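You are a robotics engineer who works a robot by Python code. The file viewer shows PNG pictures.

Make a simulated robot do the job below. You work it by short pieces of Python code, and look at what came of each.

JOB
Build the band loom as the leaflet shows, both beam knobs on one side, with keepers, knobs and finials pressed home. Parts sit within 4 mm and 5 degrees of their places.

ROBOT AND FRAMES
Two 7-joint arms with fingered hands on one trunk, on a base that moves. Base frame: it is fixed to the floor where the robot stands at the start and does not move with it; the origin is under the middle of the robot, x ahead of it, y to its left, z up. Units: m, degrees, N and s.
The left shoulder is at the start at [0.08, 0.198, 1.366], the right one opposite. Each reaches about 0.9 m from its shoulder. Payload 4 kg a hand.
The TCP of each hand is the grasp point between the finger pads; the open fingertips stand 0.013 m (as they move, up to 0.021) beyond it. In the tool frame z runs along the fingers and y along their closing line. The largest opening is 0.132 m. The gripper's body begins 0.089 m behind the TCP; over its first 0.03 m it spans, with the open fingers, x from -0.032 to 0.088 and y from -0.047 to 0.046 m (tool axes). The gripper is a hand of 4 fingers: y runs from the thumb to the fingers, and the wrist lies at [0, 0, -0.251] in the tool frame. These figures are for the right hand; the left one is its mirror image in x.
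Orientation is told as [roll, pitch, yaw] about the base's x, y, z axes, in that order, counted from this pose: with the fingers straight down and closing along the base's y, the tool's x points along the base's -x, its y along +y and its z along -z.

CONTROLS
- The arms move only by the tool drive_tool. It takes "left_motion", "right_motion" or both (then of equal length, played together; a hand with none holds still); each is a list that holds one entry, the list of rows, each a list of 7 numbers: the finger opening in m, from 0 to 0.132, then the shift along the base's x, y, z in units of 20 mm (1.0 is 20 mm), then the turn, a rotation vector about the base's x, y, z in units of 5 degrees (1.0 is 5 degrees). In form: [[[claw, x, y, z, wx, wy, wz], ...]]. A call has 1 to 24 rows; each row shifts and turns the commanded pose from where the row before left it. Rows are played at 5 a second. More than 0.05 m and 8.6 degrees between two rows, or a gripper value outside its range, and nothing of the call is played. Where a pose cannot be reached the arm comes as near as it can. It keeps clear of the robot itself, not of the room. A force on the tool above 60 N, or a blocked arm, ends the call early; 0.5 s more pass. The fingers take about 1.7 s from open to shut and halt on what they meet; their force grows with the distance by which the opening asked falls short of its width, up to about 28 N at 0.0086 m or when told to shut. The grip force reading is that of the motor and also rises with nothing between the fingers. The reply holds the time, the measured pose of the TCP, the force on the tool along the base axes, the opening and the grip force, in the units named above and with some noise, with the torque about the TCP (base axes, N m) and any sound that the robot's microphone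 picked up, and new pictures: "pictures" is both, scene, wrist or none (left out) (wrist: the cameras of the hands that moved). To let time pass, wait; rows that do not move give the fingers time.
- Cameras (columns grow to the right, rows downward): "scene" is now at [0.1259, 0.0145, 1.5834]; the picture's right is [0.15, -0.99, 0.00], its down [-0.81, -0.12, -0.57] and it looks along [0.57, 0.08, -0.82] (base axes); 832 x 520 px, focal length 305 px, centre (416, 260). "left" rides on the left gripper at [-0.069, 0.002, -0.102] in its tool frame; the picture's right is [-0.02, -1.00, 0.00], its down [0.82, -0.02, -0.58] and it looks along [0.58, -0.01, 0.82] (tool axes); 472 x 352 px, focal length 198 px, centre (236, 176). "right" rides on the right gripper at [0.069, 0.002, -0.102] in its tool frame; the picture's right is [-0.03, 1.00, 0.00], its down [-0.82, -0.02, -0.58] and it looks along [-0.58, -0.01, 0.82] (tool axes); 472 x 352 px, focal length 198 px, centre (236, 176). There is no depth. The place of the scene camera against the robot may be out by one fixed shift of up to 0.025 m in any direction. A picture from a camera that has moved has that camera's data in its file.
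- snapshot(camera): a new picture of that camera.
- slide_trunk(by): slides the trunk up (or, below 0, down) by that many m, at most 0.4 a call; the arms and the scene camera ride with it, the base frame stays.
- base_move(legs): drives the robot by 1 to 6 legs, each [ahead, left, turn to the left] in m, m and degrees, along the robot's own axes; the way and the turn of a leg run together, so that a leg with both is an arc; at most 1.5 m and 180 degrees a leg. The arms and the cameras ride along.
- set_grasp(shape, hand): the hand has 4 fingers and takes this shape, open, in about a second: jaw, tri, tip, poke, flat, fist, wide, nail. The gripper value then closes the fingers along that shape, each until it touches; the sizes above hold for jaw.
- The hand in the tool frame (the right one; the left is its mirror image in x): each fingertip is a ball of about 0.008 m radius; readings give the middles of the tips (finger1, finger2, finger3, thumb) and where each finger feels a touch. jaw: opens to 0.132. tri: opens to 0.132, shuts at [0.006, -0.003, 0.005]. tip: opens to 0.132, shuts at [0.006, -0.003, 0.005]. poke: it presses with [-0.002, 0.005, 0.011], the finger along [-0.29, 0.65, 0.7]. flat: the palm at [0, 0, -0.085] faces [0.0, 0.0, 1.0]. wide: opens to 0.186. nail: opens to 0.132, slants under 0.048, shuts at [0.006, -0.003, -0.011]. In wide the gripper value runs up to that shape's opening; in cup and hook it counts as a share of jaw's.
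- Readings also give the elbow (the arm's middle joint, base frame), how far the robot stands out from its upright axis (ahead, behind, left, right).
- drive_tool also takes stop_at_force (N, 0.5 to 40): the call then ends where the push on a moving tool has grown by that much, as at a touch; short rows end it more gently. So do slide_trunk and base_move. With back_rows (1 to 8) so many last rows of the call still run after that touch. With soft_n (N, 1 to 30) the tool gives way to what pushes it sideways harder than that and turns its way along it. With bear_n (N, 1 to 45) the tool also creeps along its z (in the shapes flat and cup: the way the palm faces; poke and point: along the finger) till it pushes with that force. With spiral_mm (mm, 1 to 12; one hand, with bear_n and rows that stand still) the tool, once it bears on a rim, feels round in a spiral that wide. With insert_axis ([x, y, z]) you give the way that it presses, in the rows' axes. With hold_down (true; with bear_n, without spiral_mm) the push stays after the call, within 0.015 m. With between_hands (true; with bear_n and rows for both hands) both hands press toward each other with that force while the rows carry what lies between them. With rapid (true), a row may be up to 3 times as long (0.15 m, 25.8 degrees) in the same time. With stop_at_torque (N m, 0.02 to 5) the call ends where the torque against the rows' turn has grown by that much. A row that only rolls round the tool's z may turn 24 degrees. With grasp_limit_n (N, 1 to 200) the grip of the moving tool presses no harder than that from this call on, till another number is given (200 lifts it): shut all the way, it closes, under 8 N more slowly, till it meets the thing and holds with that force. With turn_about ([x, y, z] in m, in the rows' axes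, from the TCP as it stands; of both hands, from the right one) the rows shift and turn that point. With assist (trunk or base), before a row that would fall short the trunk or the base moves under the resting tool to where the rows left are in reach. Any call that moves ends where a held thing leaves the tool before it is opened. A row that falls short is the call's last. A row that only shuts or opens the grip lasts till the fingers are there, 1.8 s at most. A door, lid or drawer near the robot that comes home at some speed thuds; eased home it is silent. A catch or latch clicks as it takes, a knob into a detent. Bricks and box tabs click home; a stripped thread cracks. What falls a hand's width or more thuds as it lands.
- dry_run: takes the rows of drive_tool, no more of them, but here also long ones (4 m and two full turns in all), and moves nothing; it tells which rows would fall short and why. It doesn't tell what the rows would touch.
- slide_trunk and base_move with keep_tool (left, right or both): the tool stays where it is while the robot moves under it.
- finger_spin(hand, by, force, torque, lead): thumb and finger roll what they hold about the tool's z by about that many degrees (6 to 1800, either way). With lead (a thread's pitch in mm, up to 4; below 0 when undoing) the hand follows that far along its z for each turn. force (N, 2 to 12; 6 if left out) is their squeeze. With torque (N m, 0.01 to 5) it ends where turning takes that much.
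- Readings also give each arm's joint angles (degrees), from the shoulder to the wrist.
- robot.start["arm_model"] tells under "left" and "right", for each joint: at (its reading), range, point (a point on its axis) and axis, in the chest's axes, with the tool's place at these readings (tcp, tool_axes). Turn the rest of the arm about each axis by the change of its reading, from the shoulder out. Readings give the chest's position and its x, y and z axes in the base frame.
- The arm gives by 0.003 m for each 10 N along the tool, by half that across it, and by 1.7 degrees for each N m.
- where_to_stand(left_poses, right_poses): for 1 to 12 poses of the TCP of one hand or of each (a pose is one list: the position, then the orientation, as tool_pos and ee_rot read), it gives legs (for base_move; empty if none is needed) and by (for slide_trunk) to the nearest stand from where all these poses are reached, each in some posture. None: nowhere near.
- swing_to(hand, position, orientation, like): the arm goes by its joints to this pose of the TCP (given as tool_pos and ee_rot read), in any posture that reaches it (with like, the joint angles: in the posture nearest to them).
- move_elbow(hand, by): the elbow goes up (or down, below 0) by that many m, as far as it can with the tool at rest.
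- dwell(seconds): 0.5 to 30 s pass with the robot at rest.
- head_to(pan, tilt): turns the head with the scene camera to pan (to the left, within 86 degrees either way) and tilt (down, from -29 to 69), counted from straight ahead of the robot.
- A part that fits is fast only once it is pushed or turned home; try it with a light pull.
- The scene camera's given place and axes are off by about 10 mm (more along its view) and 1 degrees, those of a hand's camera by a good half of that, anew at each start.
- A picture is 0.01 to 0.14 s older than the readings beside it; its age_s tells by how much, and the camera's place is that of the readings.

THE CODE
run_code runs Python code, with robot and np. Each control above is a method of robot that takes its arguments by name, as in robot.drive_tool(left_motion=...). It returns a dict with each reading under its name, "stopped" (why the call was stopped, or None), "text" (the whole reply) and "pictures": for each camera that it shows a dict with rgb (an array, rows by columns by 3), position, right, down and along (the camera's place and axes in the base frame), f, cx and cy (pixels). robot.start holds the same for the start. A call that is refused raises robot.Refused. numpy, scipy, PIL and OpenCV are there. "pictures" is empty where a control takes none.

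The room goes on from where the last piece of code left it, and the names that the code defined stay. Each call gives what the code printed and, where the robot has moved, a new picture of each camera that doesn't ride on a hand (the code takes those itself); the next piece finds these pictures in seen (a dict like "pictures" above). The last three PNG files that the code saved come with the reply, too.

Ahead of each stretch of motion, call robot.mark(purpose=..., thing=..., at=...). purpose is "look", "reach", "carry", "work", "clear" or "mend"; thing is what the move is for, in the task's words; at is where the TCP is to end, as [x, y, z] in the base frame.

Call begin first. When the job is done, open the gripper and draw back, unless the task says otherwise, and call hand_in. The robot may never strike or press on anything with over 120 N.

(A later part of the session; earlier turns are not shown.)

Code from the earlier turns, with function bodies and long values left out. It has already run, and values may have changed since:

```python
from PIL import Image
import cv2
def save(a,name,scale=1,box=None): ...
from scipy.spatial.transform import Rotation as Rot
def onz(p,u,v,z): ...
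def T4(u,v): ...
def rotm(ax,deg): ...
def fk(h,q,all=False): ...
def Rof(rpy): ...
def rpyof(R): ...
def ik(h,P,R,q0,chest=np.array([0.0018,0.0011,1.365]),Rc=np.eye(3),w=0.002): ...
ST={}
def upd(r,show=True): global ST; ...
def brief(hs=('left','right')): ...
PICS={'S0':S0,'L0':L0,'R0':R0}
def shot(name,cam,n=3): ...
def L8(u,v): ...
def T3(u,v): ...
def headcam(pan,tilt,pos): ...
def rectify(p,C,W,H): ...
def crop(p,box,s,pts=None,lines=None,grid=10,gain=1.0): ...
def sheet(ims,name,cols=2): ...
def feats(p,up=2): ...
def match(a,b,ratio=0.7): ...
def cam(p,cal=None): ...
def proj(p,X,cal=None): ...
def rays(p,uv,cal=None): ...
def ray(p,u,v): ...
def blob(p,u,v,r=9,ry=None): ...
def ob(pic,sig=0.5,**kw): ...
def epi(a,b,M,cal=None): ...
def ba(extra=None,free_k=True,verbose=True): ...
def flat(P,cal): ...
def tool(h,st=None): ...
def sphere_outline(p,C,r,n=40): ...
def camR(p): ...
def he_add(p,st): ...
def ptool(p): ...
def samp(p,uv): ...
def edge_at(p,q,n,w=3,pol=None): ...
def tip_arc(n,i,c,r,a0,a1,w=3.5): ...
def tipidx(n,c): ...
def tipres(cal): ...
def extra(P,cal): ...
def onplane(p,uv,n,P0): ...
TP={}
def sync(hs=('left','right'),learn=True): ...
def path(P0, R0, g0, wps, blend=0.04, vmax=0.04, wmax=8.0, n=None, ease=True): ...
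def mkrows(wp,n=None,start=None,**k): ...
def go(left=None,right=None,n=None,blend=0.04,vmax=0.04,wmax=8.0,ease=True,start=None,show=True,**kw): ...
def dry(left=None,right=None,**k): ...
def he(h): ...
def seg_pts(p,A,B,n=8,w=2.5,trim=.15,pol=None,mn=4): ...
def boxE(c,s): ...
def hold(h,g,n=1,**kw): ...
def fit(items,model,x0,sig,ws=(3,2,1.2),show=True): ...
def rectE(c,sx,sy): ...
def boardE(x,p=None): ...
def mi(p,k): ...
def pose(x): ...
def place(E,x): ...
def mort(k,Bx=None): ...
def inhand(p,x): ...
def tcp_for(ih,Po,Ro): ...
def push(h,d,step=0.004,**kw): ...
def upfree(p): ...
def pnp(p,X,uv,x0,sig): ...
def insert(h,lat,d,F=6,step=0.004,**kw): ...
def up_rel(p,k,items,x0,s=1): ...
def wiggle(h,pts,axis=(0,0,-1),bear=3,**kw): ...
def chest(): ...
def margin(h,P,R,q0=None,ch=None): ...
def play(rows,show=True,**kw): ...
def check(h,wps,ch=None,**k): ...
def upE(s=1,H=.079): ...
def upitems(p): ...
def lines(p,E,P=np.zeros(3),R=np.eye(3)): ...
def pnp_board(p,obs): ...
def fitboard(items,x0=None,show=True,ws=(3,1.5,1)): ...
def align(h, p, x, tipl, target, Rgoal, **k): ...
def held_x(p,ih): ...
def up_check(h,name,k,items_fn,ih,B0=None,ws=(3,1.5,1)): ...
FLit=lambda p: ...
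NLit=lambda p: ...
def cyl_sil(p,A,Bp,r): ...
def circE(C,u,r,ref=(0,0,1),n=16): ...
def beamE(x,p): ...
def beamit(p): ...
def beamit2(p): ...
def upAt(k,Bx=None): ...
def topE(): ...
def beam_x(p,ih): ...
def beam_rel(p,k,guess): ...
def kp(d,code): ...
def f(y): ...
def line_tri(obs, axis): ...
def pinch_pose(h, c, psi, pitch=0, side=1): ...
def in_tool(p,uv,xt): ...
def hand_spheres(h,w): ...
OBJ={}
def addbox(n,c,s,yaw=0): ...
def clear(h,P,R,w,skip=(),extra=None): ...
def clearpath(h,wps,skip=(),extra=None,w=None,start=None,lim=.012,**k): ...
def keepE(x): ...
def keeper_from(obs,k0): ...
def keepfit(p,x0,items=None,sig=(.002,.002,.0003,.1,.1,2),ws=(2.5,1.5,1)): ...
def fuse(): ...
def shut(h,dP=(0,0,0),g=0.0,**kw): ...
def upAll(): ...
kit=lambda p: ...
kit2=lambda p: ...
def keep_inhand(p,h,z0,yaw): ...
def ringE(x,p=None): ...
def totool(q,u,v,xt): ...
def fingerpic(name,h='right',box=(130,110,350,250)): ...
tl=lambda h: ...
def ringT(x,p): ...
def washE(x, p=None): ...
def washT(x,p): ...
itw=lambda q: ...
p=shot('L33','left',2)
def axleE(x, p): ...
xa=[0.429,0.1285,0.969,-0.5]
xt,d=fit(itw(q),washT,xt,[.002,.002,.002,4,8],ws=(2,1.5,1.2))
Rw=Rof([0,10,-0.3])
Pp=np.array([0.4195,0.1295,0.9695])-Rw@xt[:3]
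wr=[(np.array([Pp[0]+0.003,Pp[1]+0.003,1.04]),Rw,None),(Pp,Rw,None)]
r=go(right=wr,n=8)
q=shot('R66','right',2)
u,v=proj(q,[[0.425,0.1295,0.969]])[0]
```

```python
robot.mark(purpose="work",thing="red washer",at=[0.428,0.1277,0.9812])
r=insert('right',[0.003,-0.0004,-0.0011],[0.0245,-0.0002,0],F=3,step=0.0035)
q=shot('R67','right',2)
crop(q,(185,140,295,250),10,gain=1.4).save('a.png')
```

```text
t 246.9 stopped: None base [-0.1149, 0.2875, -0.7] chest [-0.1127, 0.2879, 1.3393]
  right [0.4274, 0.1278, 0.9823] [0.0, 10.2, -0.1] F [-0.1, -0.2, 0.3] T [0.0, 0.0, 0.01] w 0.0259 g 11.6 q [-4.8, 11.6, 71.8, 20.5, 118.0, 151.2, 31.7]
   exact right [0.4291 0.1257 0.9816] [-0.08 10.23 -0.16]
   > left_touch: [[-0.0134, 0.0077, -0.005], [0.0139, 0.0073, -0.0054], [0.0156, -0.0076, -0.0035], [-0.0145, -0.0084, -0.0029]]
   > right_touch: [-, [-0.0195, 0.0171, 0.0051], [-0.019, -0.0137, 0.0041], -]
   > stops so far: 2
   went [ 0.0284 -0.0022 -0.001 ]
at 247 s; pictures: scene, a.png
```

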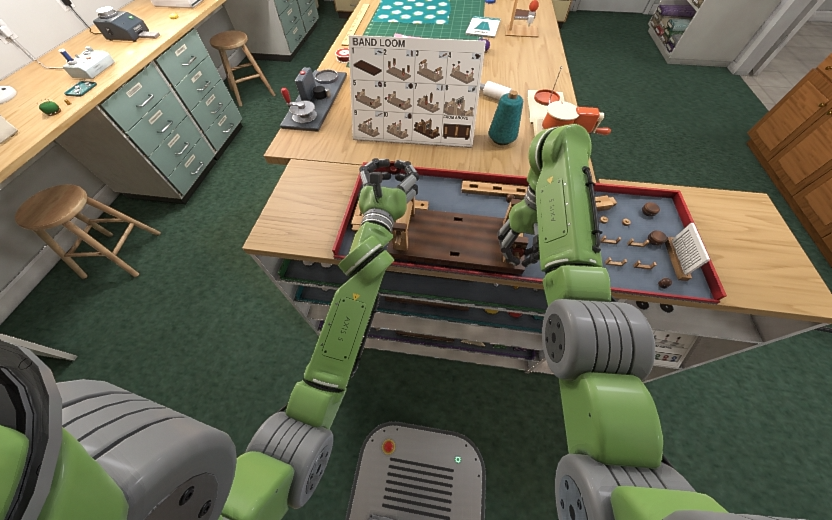

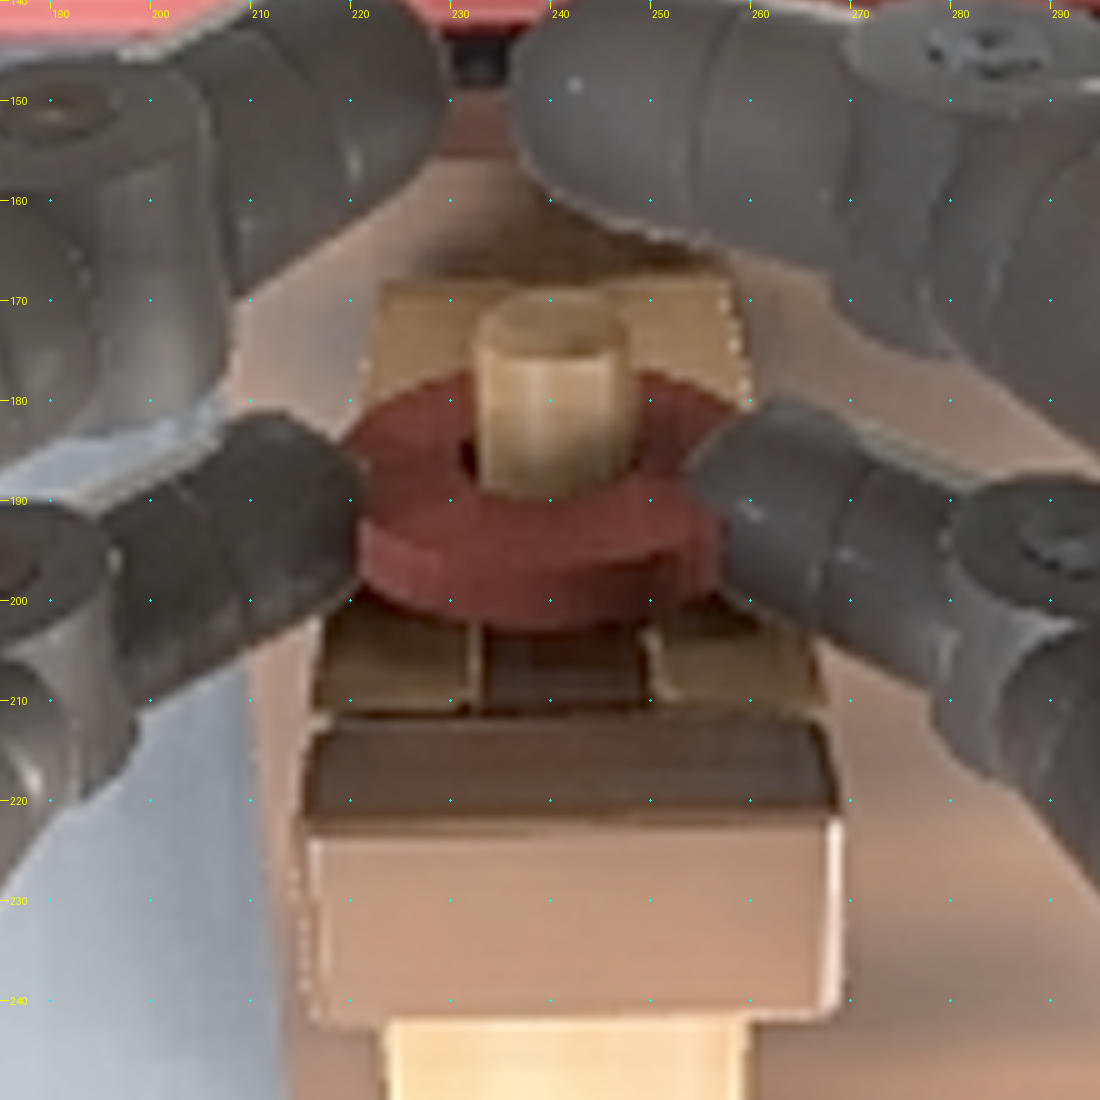

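```python
r=insert('right',[0,0,0],[0.004,0,0],F=2.5,step=0.002)
P0=TP['right'][0].copy();Rr=TP['right'][1]
robot.mark(purpose="clear",thing="red washer",at=[0.40,0.11,1.03])
r=play({'right':[[0.045,-0.03,0,0,0,0,0],[0.055,-0.1,0,0,0,0,0]]},grasp_limit_n=200,show=False)
r=go(right=[(P0+[-0.02,0,0.005],None,0.06),(np.array([0.395,0.115,1.02]),Rof([0,0,0]),0.06)],n=5)
q=shot('R68','right',3)
u,v=proj(q,[[0.445,0.129,0.969]])[0]
crop(q,(u-45,v-35,u+45,v+45),12,gain=1.4).save('a.png')
```

```text
t 250.3 stopped: None base [-0.1149, 0.2874, -0.7] chest [-0.1131, 0.2879, 1.3393]
  right [0.4315, 0.1273, 0.9816] [0.0, 10.2, -0.1] F [0.2, -0.1, 0.2] T [-0.03, -0.01, -0.02] w 0.0259 g 12.4 q [-4.8, 13.0, 70.5, 20.3, 118.2, 150.9, 31.9]
   exact right [0.4322 0.1265 0.9822] [-0.01 10.19 -0.09]
   > left_touch: [[-0.0135, 0.0072, -0.0048], [0.0131, 0.0079, -0.0053], [0.0152, -0.008, -0.0047], [-0.0153, -0.0093, -0.0037]]
   > right_touch: [-, [-0.0189, 0.017, 0.0052], [-0.0194, -0.0152, 0.0049], -]
   > stops so far: 2
   went [0.0031 0.0008 0.0006]
t 253.5 stopped: None base [-0.1149, 0.2875, -0.7] chest [-0.1134, 0.2892, 1.3309]
  right [0.393, 0.1152, 1.0198] [0.2, -0.1, 0.0] F [-0.1, -0.6, -0.2] T [-0.01, -0.02, 0.0] w 0.0597 g 0.0 q [-4.1, -11.5, 92.4, 34.5, 114.8, 154.1, 28.3]
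   exact right [0.3939 0.1169 1.0198] [ 0.21 -0.18 -0.14]
   > left_touch: [[-0.0144, 0.0062, -0.0048], [0.014, 0.0073, -0.0045], [0.0149, -0.0072, -0.0047], [-0.0151, -0.0085, -0.0051]]
   > stops so far: 2
at 254 s; pictures: scene, a.png
```

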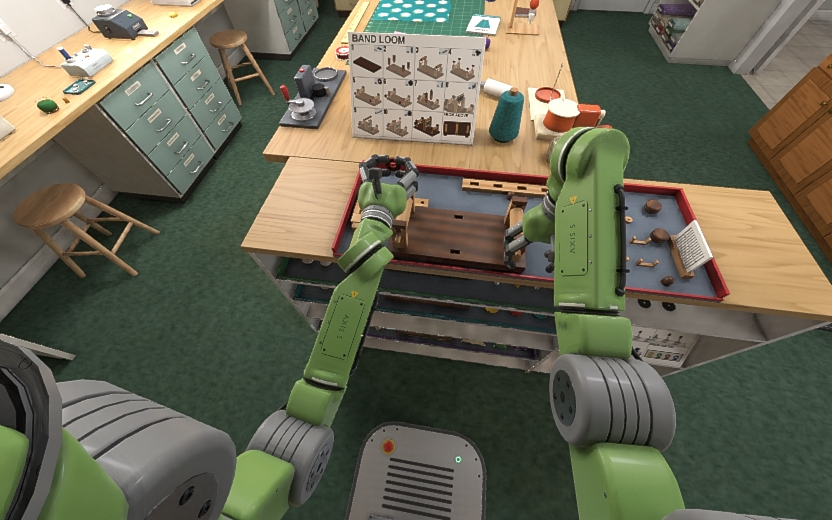

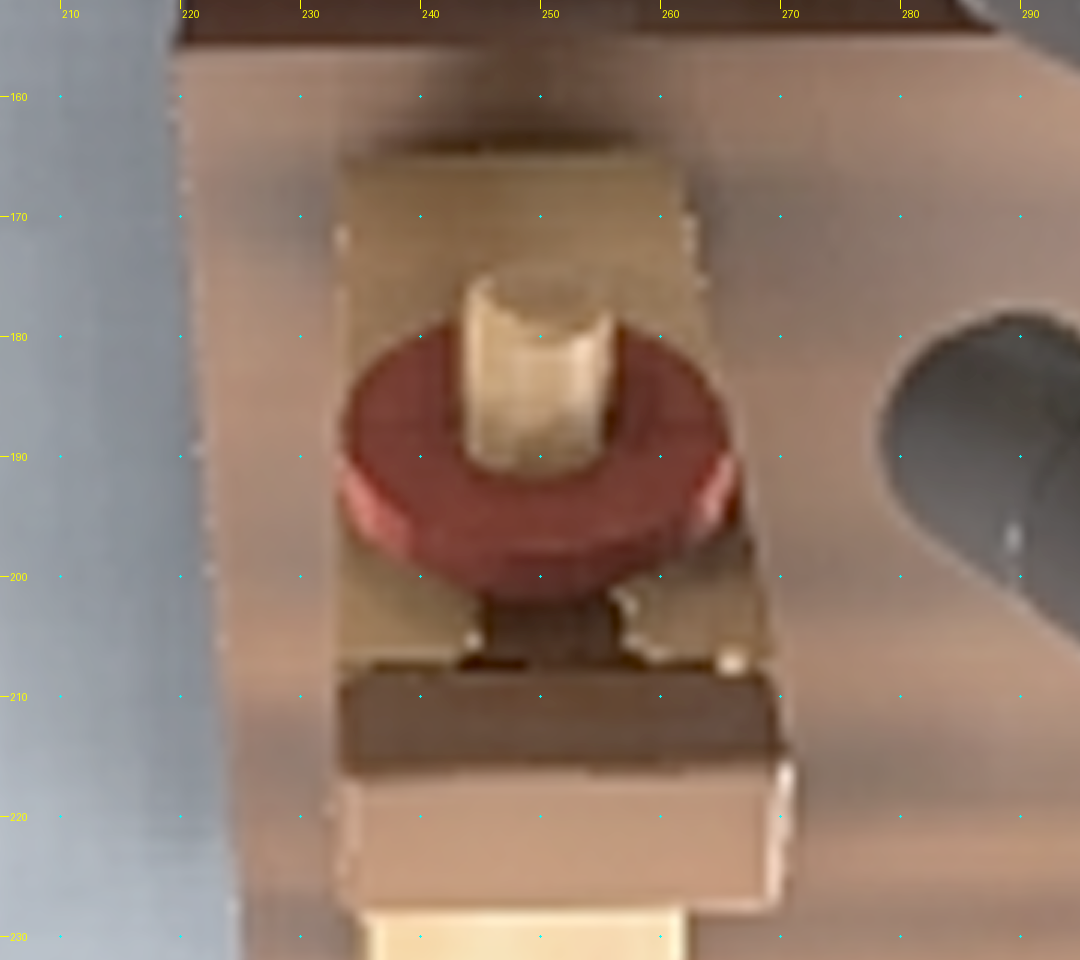

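```python
OBJ['washR']=(np.array([0.451,0.129,0.969]),np.array([0.0025,0.017,0.017]),np.eye(3))
for k,q in PICS.items():
    if q.get('cam') in('left','right'):
        a=np.array(q['along'])
        if a[0]<-0.3: print(k,np.round(q['position'],2),a.round(2))
for h in('left','right'):
    print(h,[j['range'] for j in robot.start['arm_model'][h]['joints']] if 'joints' in robot.start['arm_model'][h] else robot.start['arm_model'][h])
```

```text
L0 [0.48 0.34 1.09] [-0.58 -0.01 -0.82]
L1 [0.57 0.45 1.09] [-0.58 -0.01 -0.82]
L2 [0.57 0.45 1.09] [-0.58 -0.01 -0.82]
L3 [0.64 0.33 1.14] [-0.44  0.38 -0.81]
L13 [0.57 0.55 1.1 ] [-0.58 -0.01 -0.81]
L14 [0.52 0.48 1.06] [-0.57  0.09 -0.81]
L15 [0.52 0.48 1.06] [-0.57  0.09 -0.81]
L16 [0.52 0.48 1.02] [-0.57  0.1  -0.81]
L17 [0.52 0.48 1.01] [-0.57  0.1  -0.81]
L18 [0.52 0.48 1.01] [-0.57  0.1  -0.81]
L27 [0.69 0.6  1.14] [-0.5   0.28 -0.82]
L28 [0.79 0.4  1.  ] [-0.58 -0.02 -0.82]
L29 [0.8  0.4  0.99] [-0.58 -0.02 -0.82]
L30 [0.8  0.4  1.01] [-0.58 -0.02 -0.82]
left {'at': [22.88, -34.82, 87.88, 59.36, 59.35, -147.08, 126.48], 'range': [[-107.0, 107.0], [-66.0, 124.0], [-26.0, 95.0], [2.0, 147.0], [-164.0, 164.0], [-164.0, 164.0], [-172.0, 172.0]], 'point': [[0.0785, 0.1969, 0.1004], [0.0786, 0.197, 0.0003], [-0.0096, 0.1597, -0.1377], [0.1341, 0.2204, -0.2096], [0.2299, 0.2608, -0.2056], [0.4065, 0.3353, -0.1263], [0.4067, 0.3355, -0.1963]], 'axis': [[-0.001, -0.0004, 1.0], [0.3888, -0.9213, 0.0], [0.3888, -0.9213, 0.0], [0.3888, -0.9213, 0.0], [-0.8513, -0.3592, -0.3823], [-0.5166, -0.6972, 0.4971], [-0.0025, -0.0025, 1.0]], 'slides': [False, False, False, False, False, False, False], 'tcp': [0.4072, 0.336, -0.3776], 'tool_axes': [[-1.0, 0.0007, -0.0025], [0.0007, 1.0, 0.0025], [0.0025, 0.0025, -1.0]]}
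right {'at': [-30.62, -50.23, 78.61, 89.58, 106.13, 163.53, 46.76], 'range': [[-107.0, 107.0], [-66.0, 124.0], [-26.0, 95.0], [2.0, 147.0], [-164.0, 164.0], [-164.0, 164.0], [-172.0, 172.0]], 'point': [[0.0785, -0.1981, 0.1002], [0.0786, -0.1981, 0.0001], [-0.0324, -0.2638, -0.1074], [0.0638, -0.2069, -0.2379], [0.1525, -0.1544, -0.2239], [0.3101, -0.0611, -0.1264], [0.3102, -0.0611, -0.1964]], 'axis': [[0.001, 0.0004, -1.0], [0.5093, -0.8606, 0.0002], [0.5093, -0.8606, 0.0002], [0.5093, -0.8606, 0.0002], [0.7596, 0.4496, 0.47], [0.5939, 0.631, -0.4992], [0.0012, 0.0004, -1.0]], 'slides': [False, False, False, False, False, False, False], 'tcp': [0.3104, -0.061, -0.3777], 'tool_axes': [[-1.0, 0.0001, -0.0012], [0.0001, 1.0, 0.0004], [0.0012, 0.0004, -1.0]]}
at 254 s; pictures: none, as the robot has not moved
```

```python
ims=[]
for k in('L0','L1','L3','L13','L27','L14'):
    q=PICS[k];a=np.ascontiguousarray(q['rgb'][::-1,::-1]);ims.append(Image.fromarray(cv2.resize(a,None,fx=1.6,fy=1.6,interpolation=cv2.INTER_CUBIC)))
sheet(ims,'a.png',2)
s=shot('S22','scene',2);crop(s,(0,250,330,520),4,gain=1.5,grid=50).save('b.png')
print(onz(s,75,357,0),onz(s,0,338,0))
```

```text
[0.1901 2.0765 0.    ] [0.2219 2.5441 0.    ]
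at 254 s; pictures: a.png, b.png
```

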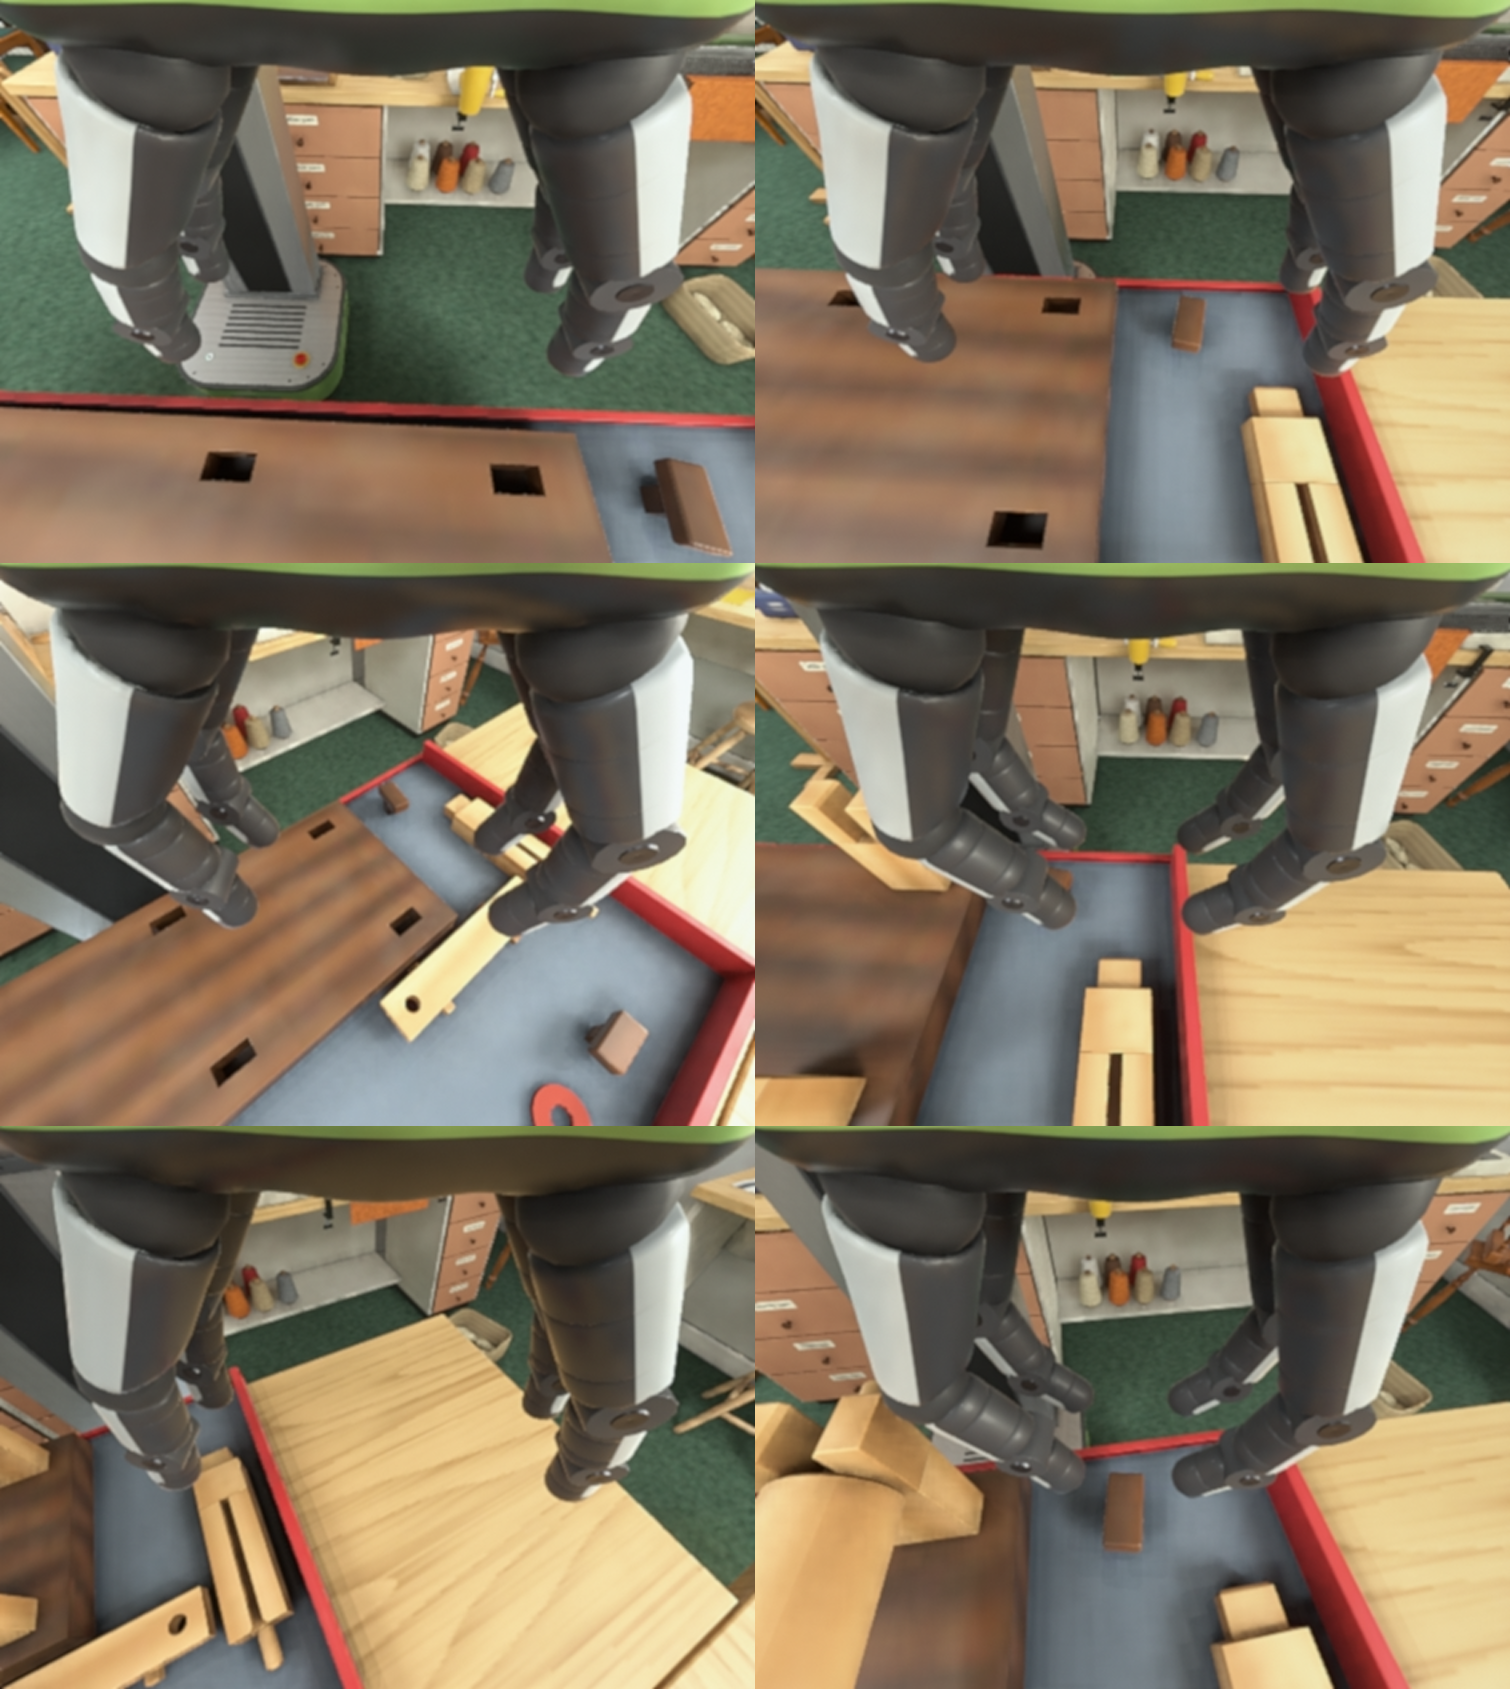

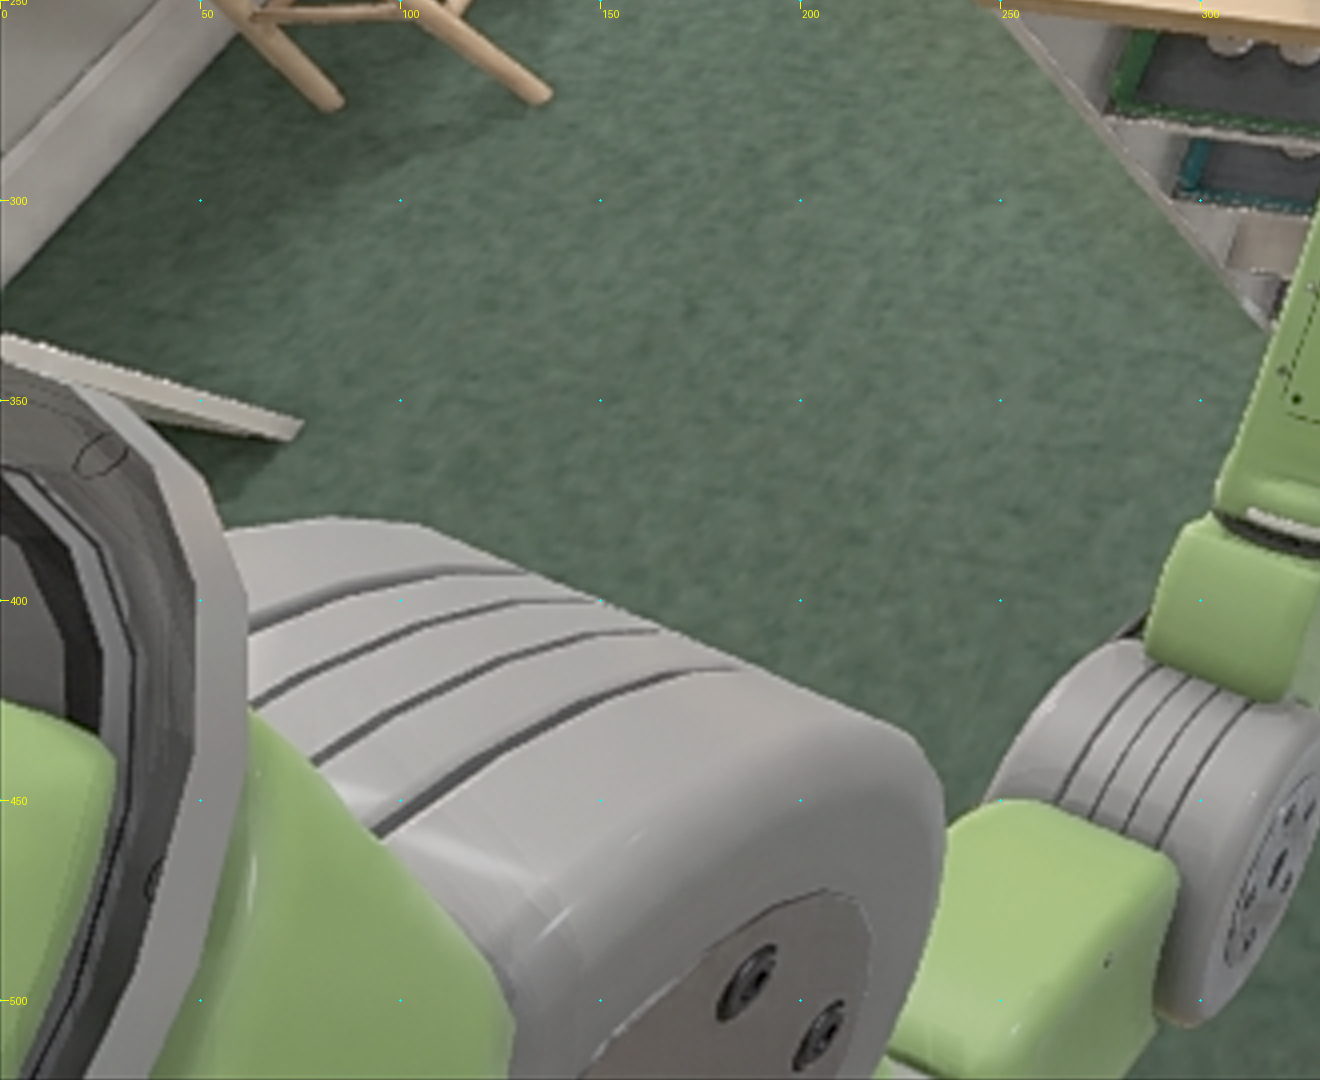

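```python
fuse()
RH=Rof([0,-90,0])
wl=[(np.array([0.415,0.41,1.09]),RH,None),(np.array([0.412,0.4085,0.969]),RH,None),(np.array([0.452,0.4085,0.969]),RH,None)]
dry(left=wl);check('left',wl)
print(ST['left_joint angles'],ST['trunk travel left (down, up)'])
def trace(h,wps,ch=None,n=16,q0=None,start=None):
    P,R=start or TP[h];rows=mkrows({h:wps},n,{h:(P,R)})[h];q=np.array(ST[h+'_joint angles']) if q0 is None else q0
    c,Rc=chest();c=c if ch is None else np.array(ch)
    for x in rows:
        P=P+np.array(x[1:4])*.02;R=Rot.from_rotvec(np.radians(np.array(x[4:])*5)).as_matrix()@R
        q,e=margin(h,P,R,q,ch);pts=fk(h,q,True)[2]@Rc.T+c
        print(P.round(3),q.round(),round(e,1),'j3',pts[2].round(2),'j4',pts[3].round(2))
    return q
trace('left',wl);
print(robot.where_to_stand(left_poses=[[0.412,0.4085,0.969,0,-90,0],[0.452,0.4085,0.969,0,-90,0]])['text'])
```

```text
9 rows; left hand would fall short: row 7 (row 7: joint 7 at its end (1 is at the shoulder); short by 0.016 m and 0.0 degrees; another posture of the arm reaches the last pose; with assist the robot looks for a place from which the rows are in reach)
left fingertips at the last pose, as now bent (base frame): [[0.441, 0.421, 0.986], [0.441, 0.421, 0.95], [0.441, 0.397, 0.95], [0.44, 0.395, 0.987]]
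check left 9 rows, worst error 6.7 wrist margin 1 end q [-17. -10. -12. 115. -71. -20. 171.]
[-9.3, -25.7, 48.9, 87.1, -19.6, -26.1, 121.2] [-0.742, 0.098]
[0.53  0.425 1.109] [-10. -27.  48.  89. -22. -26. 123.] 0.0 j3 [-0.11  0.5   1.18] j4 [-0.02  0.48  1.04]
[0.511 0.422 1.106] [-11. -30.  47.  93. -25. -27. 126.] 0.0 j3 [-0.12  0.5   1.19] j4 [-0.03  0.49  1.04]
[0.491 0.42  1.103] [-13. -33.  46.  97. -28. -27. 130.] 0.0 j3 [-0.12  0.51  1.19] j4 [-0.05  0.49  1.03]
[0.472 0.417 1.1  ] [-14. -36.  44. 101. -32. -28. 133.] 0.0 j3 [-0.13  0.51  1.19] j4 [-0.07  0.5   1.03]
[0.453 0.415 1.096] [-16. -38.  42. 105. -36. -29. 138.] 0.0 j3 [-0.13  0.51  1.2 ] j4 [-0.09  0.5   1.03]
[0.436 0.413 1.091] [-18. -40.  39. 108. -40. -29. 142.] 0.0 j3 [-0.13  0.52  1.2 ] j4 [-0.1   0.51  1.03]
[0.424 0.411 1.081] [-19. -40.  36. 110. -45. -29. 147.] 0.0 j3 [-0.13  0.52  1.2 ] j4 [-0.11  0.51  1.03]
[0.417 0.41  1.068] [-20. -39.  32. 111. -51. -29. 153.] 0.0 j3 [-0.13  0.52  1.2 ] j4 [-0.12  0.52  1.03]
[0.414 0.41  1.05 ] [-21. -38.  28. 111. -57. -28. 158.] 0.0 j3 [-0.13  0.52  1.2 ] j4 [-0.12  0.52  1.03]
[0.414 0.409 1.031] [-21. -35.  23. 111. -63. -26. 165.] 0.0 j3 [-0.12  0.52  1.19] j4 [-0.12  0.52  1.02]
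[0.413 0.409 1.011] [-21. -31.  16. 112. -69. -26. 171.] 0.0 j3 [-0.11  0.52  1.19] j4 [-0.12  0.52  1.02]
[0.414 0.409 0.994] [-20. -17. -12. 124. -69. -25. 171.] 2.2 j3 [-0.08  0.5   1.17] j4 [-0.12  0.52  1.01]
[0.417 0.409 0.981] [-20. -16. -12. 122. -70. -24. 171.] 5.9 j3 [-0.08  0.5   1.17] j4 [-0.12  0.52  1.  ]
[0.429 0.409 0.969] [-18. -14. -12. 119. -70. -22. 171.] 7.8 j3 [-0.07  0.5   1.17] j4 [-0.11  0.51  1.  ]
[0.445 0.408 0.969] [-17. -11. -12. 117. -71. -21. 171.] 6.0 j3 [-0.06  0.5   1.17] j4 [-0.1   0.51  1.  ]
[0.452 0.408 0.969] [-17. -10. -12. 115. -71. -20. 171.] 5.3 j3 [-0.06  0.49  1.17] j4 [-0.09  0.5   1.  ]
legs: []
by: 0.0
at 254 s; pictures: scene
```

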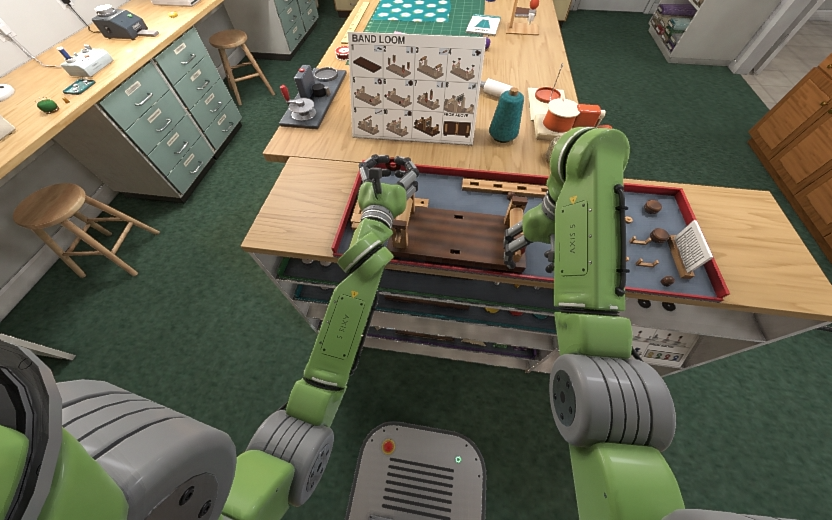

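```python
for a in(-25,25):
    Rq=rotm([1,0,0],a)@RH
    wl=[(np.array([0.415,0.41,1.09]),rotm([1,0,0],a*.6)@RH,None),(np.array([0.412,0.4085,0.969]),Rq,None),(np.array([0.452,0.4085,0.969]),Rq,None)]
    print(a);dry(left=wl);check('left',wl);clearpath('left',wl[:2],w=0.03)
p=shot('L34','left',3)
u,v=proj(p,[[0.46,0.4085,0.98]])[0];print(u,v)
save(p['rgb'],'a.png',2)
```

```text
-25
9 rows; left hand would fall short: row 6, 7 (row 6: joint 7 at its end (1 is at the shoulder); short by 0.033 m and 3.0 degrees; another posture of the arm reaches the last pose; with assist the robot looks for a place from which the rows are in reach)
left fingertips at the last pose, as now bent (base frame): [[0.441, 0.427, 0.979], [0.441, 0.412, 0.946], [0.441, 0.39, 0.956], [0.44, 0.404, 0.991]]
check left 9 rows, worst error 18.9 wrist margin 1 end q [-13. -11. -12. 118. -49. -16. 171.]
clearance left {'axleL': 9.0}
25
9 rows; every row is in reach
left fingertips at the last pose, as now bent (base frame): [[0.441, 0.412, 0.989], [0.441, 0.427, 0.956], [0.441, 0.405, 0.946], [0.44, 0.388, 0.979]]
check left 9 rows, worst error 0.0 wrist margin 10 end q [-18. -24.  14.  99. -85. -21. 161.]
clearance left {'axleL': 8.6}
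256.45328732887907 390.3803421169944
at 254 s; pictures: scene, a.png
```

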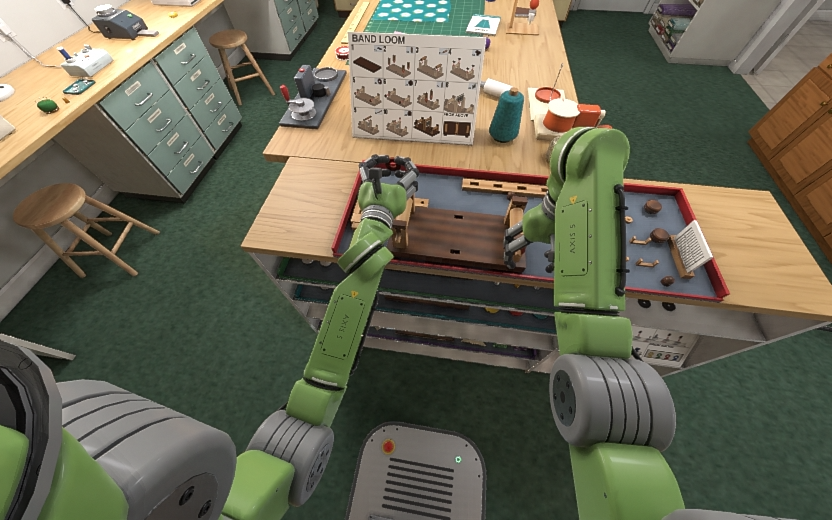

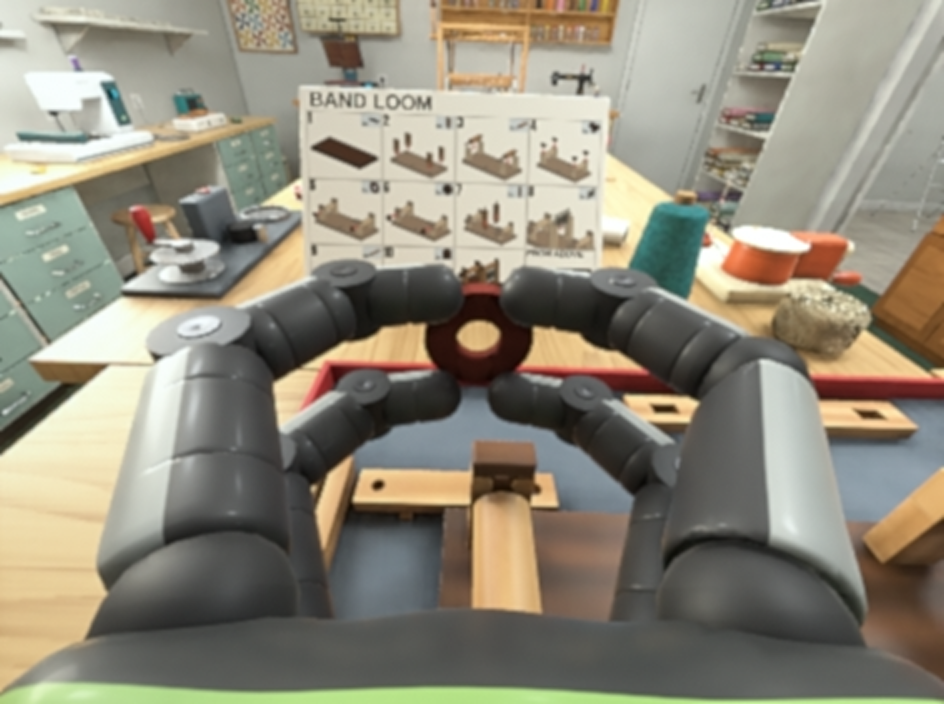

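```python
RL=rotm([1,0,0],28)@RH
robot.mark(purpose="carry",thing="red washer",at=[0.452,0.4085,0.969])
wl=[(np.array([0.418,0.41,1.085]),rotm([1,0,0],18)@RH,None),(np.array([0.414,0.4085,1.03]),RL,None)]
clearpath('left',wl,w=0.03)
r=go(left=wl,n=8)
p=shot('L35','left',3)
u,v=proj(p,[[0.445,0.4085,0.969]])[0]
crop(p,(u-50,v-55,u+50,v+35),11,gain=1.3,lines=lines(p,axleE([0.433,0.4085,0.969,-0.5],p))+lines(p,boxE(OBJ['kpNL'][0],OBJ['kpNL'][1]*2))).save('a.png')
save(p['rgb'],'b.png',2)
```

```text
clearance left {}
t 255.6 stopped: None base [-0.1149, 0.2875, -0.7] chest [-0.1148, 0.288, 1.3307]
  left [0.4123, 0.4084, 1.0285] [90.3, -62.2, -90.4] F [-0.3, -0.7, 0.3] T [-0.02, 0.0, -0.02] w 0.0107 g 5.2 q [-20.4, -37.0, 25.5, 109.0, -65.1, -25.6, 138.8]
   exact left [0.4149 0.4088 1.03  ] [ 90.3  -62.21 -90.26]
   > left_touch: [[-0.014, 0.0068, -0.005], [0.0139, 0.0071, -0.0045], [0.0147, -0.008, -0.0038], [-0.0154, -0.0089, -0.0042]]
   > stops so far: 2
at 256 s; pictures: scene, a.png, b.png
```

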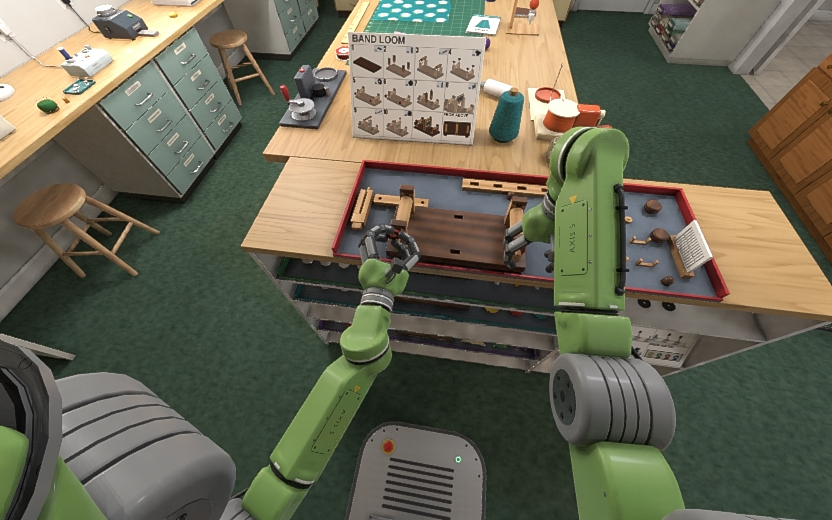

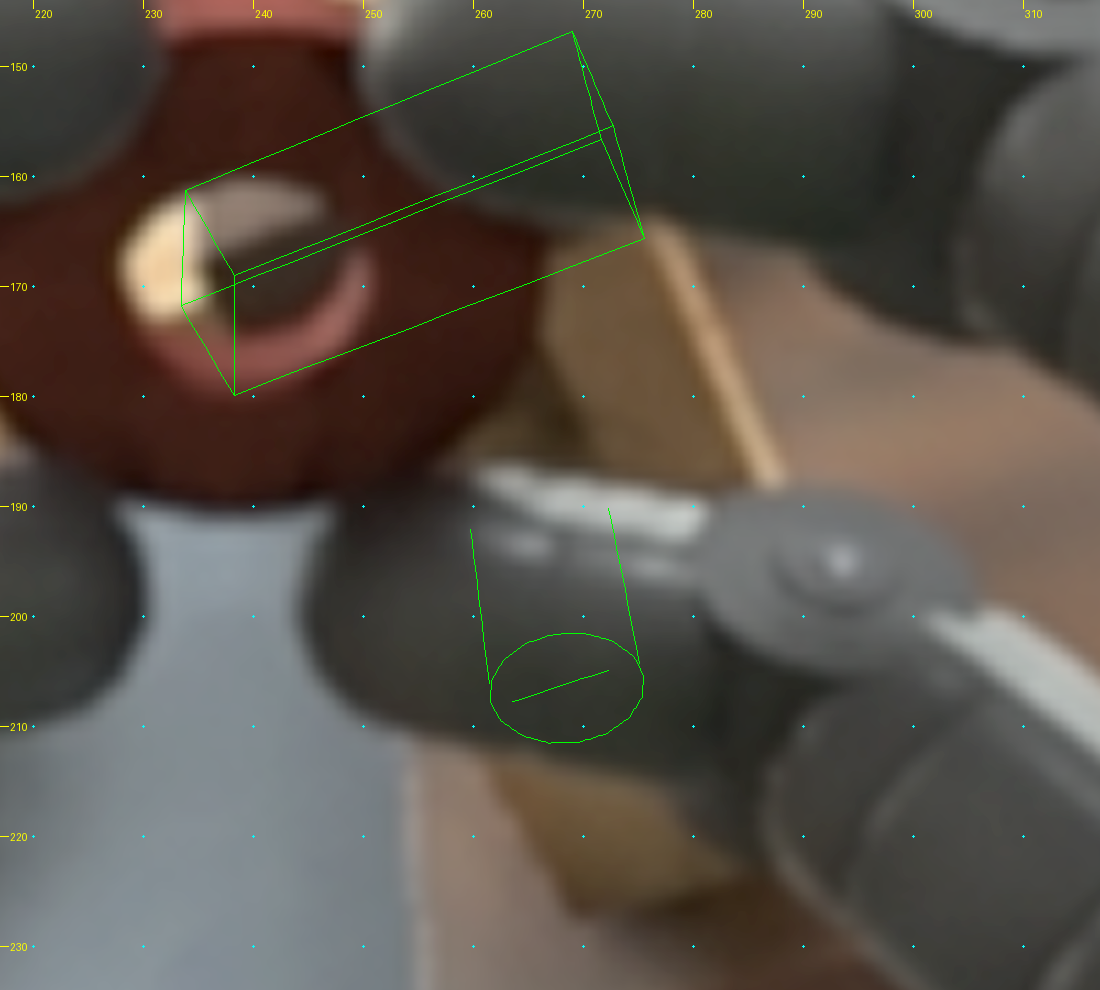

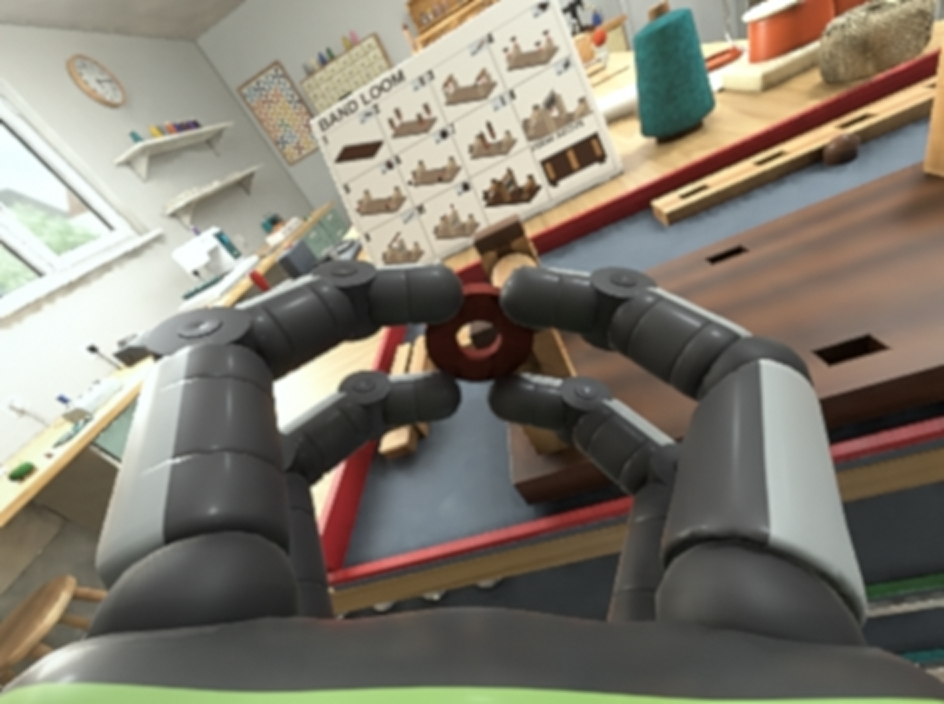

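```python
fuse()
wc=np.array([0,-0.0009,-0.0035])
Pp=np.array([0.414,0.4088,0.9692])-RL@wc;print(Pp)
r=go(left=[(Pp,RL,None)],n=4)
p=shot('L36','left',3)
u,v=proj(p,[[0.445,0.4085,0.969]])[0]
def upFace(c,yaw=-0.5):
    # near face of an upright with its keeper: c = (x of face, y)
    Rz=rotm([0,0,1],yaw);f=lambda y,z:np.array([c[0],c[1],0])+Rz@[0,y,0]+[0,0,z]
    return [(f(-.018,.9135),f(-.018,1.0025)),(f(.018,.9135),f(.018,1.0025)),(f(-.018,1.0025),f(.018,1.0025)),(f(-.018,.9925),f(.018,.9925)),(f(-.018,.9135),f(.018,.9135))]
L=lines(p,axleE([0.433,0.4085,0.969,-0.5],p))+lines(p,upFace((0.4553,0.4085)))
sheet([crop(p,(180,85,300,235),7,gain=1.4,lines=L),crop(p,(180,85,300,235),7,gain=1.4)],'a.png')
q=shot('R69','right',2);save(q['rgb'],'b.png',2)
```

```text
[0.4175 0.4096 0.9696]
t 256.9 stopped: None base [-0.1149, 0.2875, -0.7] chest [-0.1148, 0.288, 1.3307]
  left [0.4164, 0.4093, 0.9693] [89.7, -61.8, -89.6] F [-0.5, 0.4, 0.2] T [0.0, -0.01, -0.01] w 0.0107 g 5.5 q [-20.0, -28.0, 10.9, 106.5, -85.4, -23.8, 159.5]
   exact left [0.4176 0.4089 0.9714] [ 89.7  -61.85 -89.85]
   > left_touch: [[-0.0138, 0.007, -0.0047], [0.0139, 0.0065, -0.0044], [0.0153, -0.0084, -0.0042], [-0.0154, -0.0085, -0.0043]]
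   > stops so far: 2
at 257 s; pictures: scene, a.png, b.png
```

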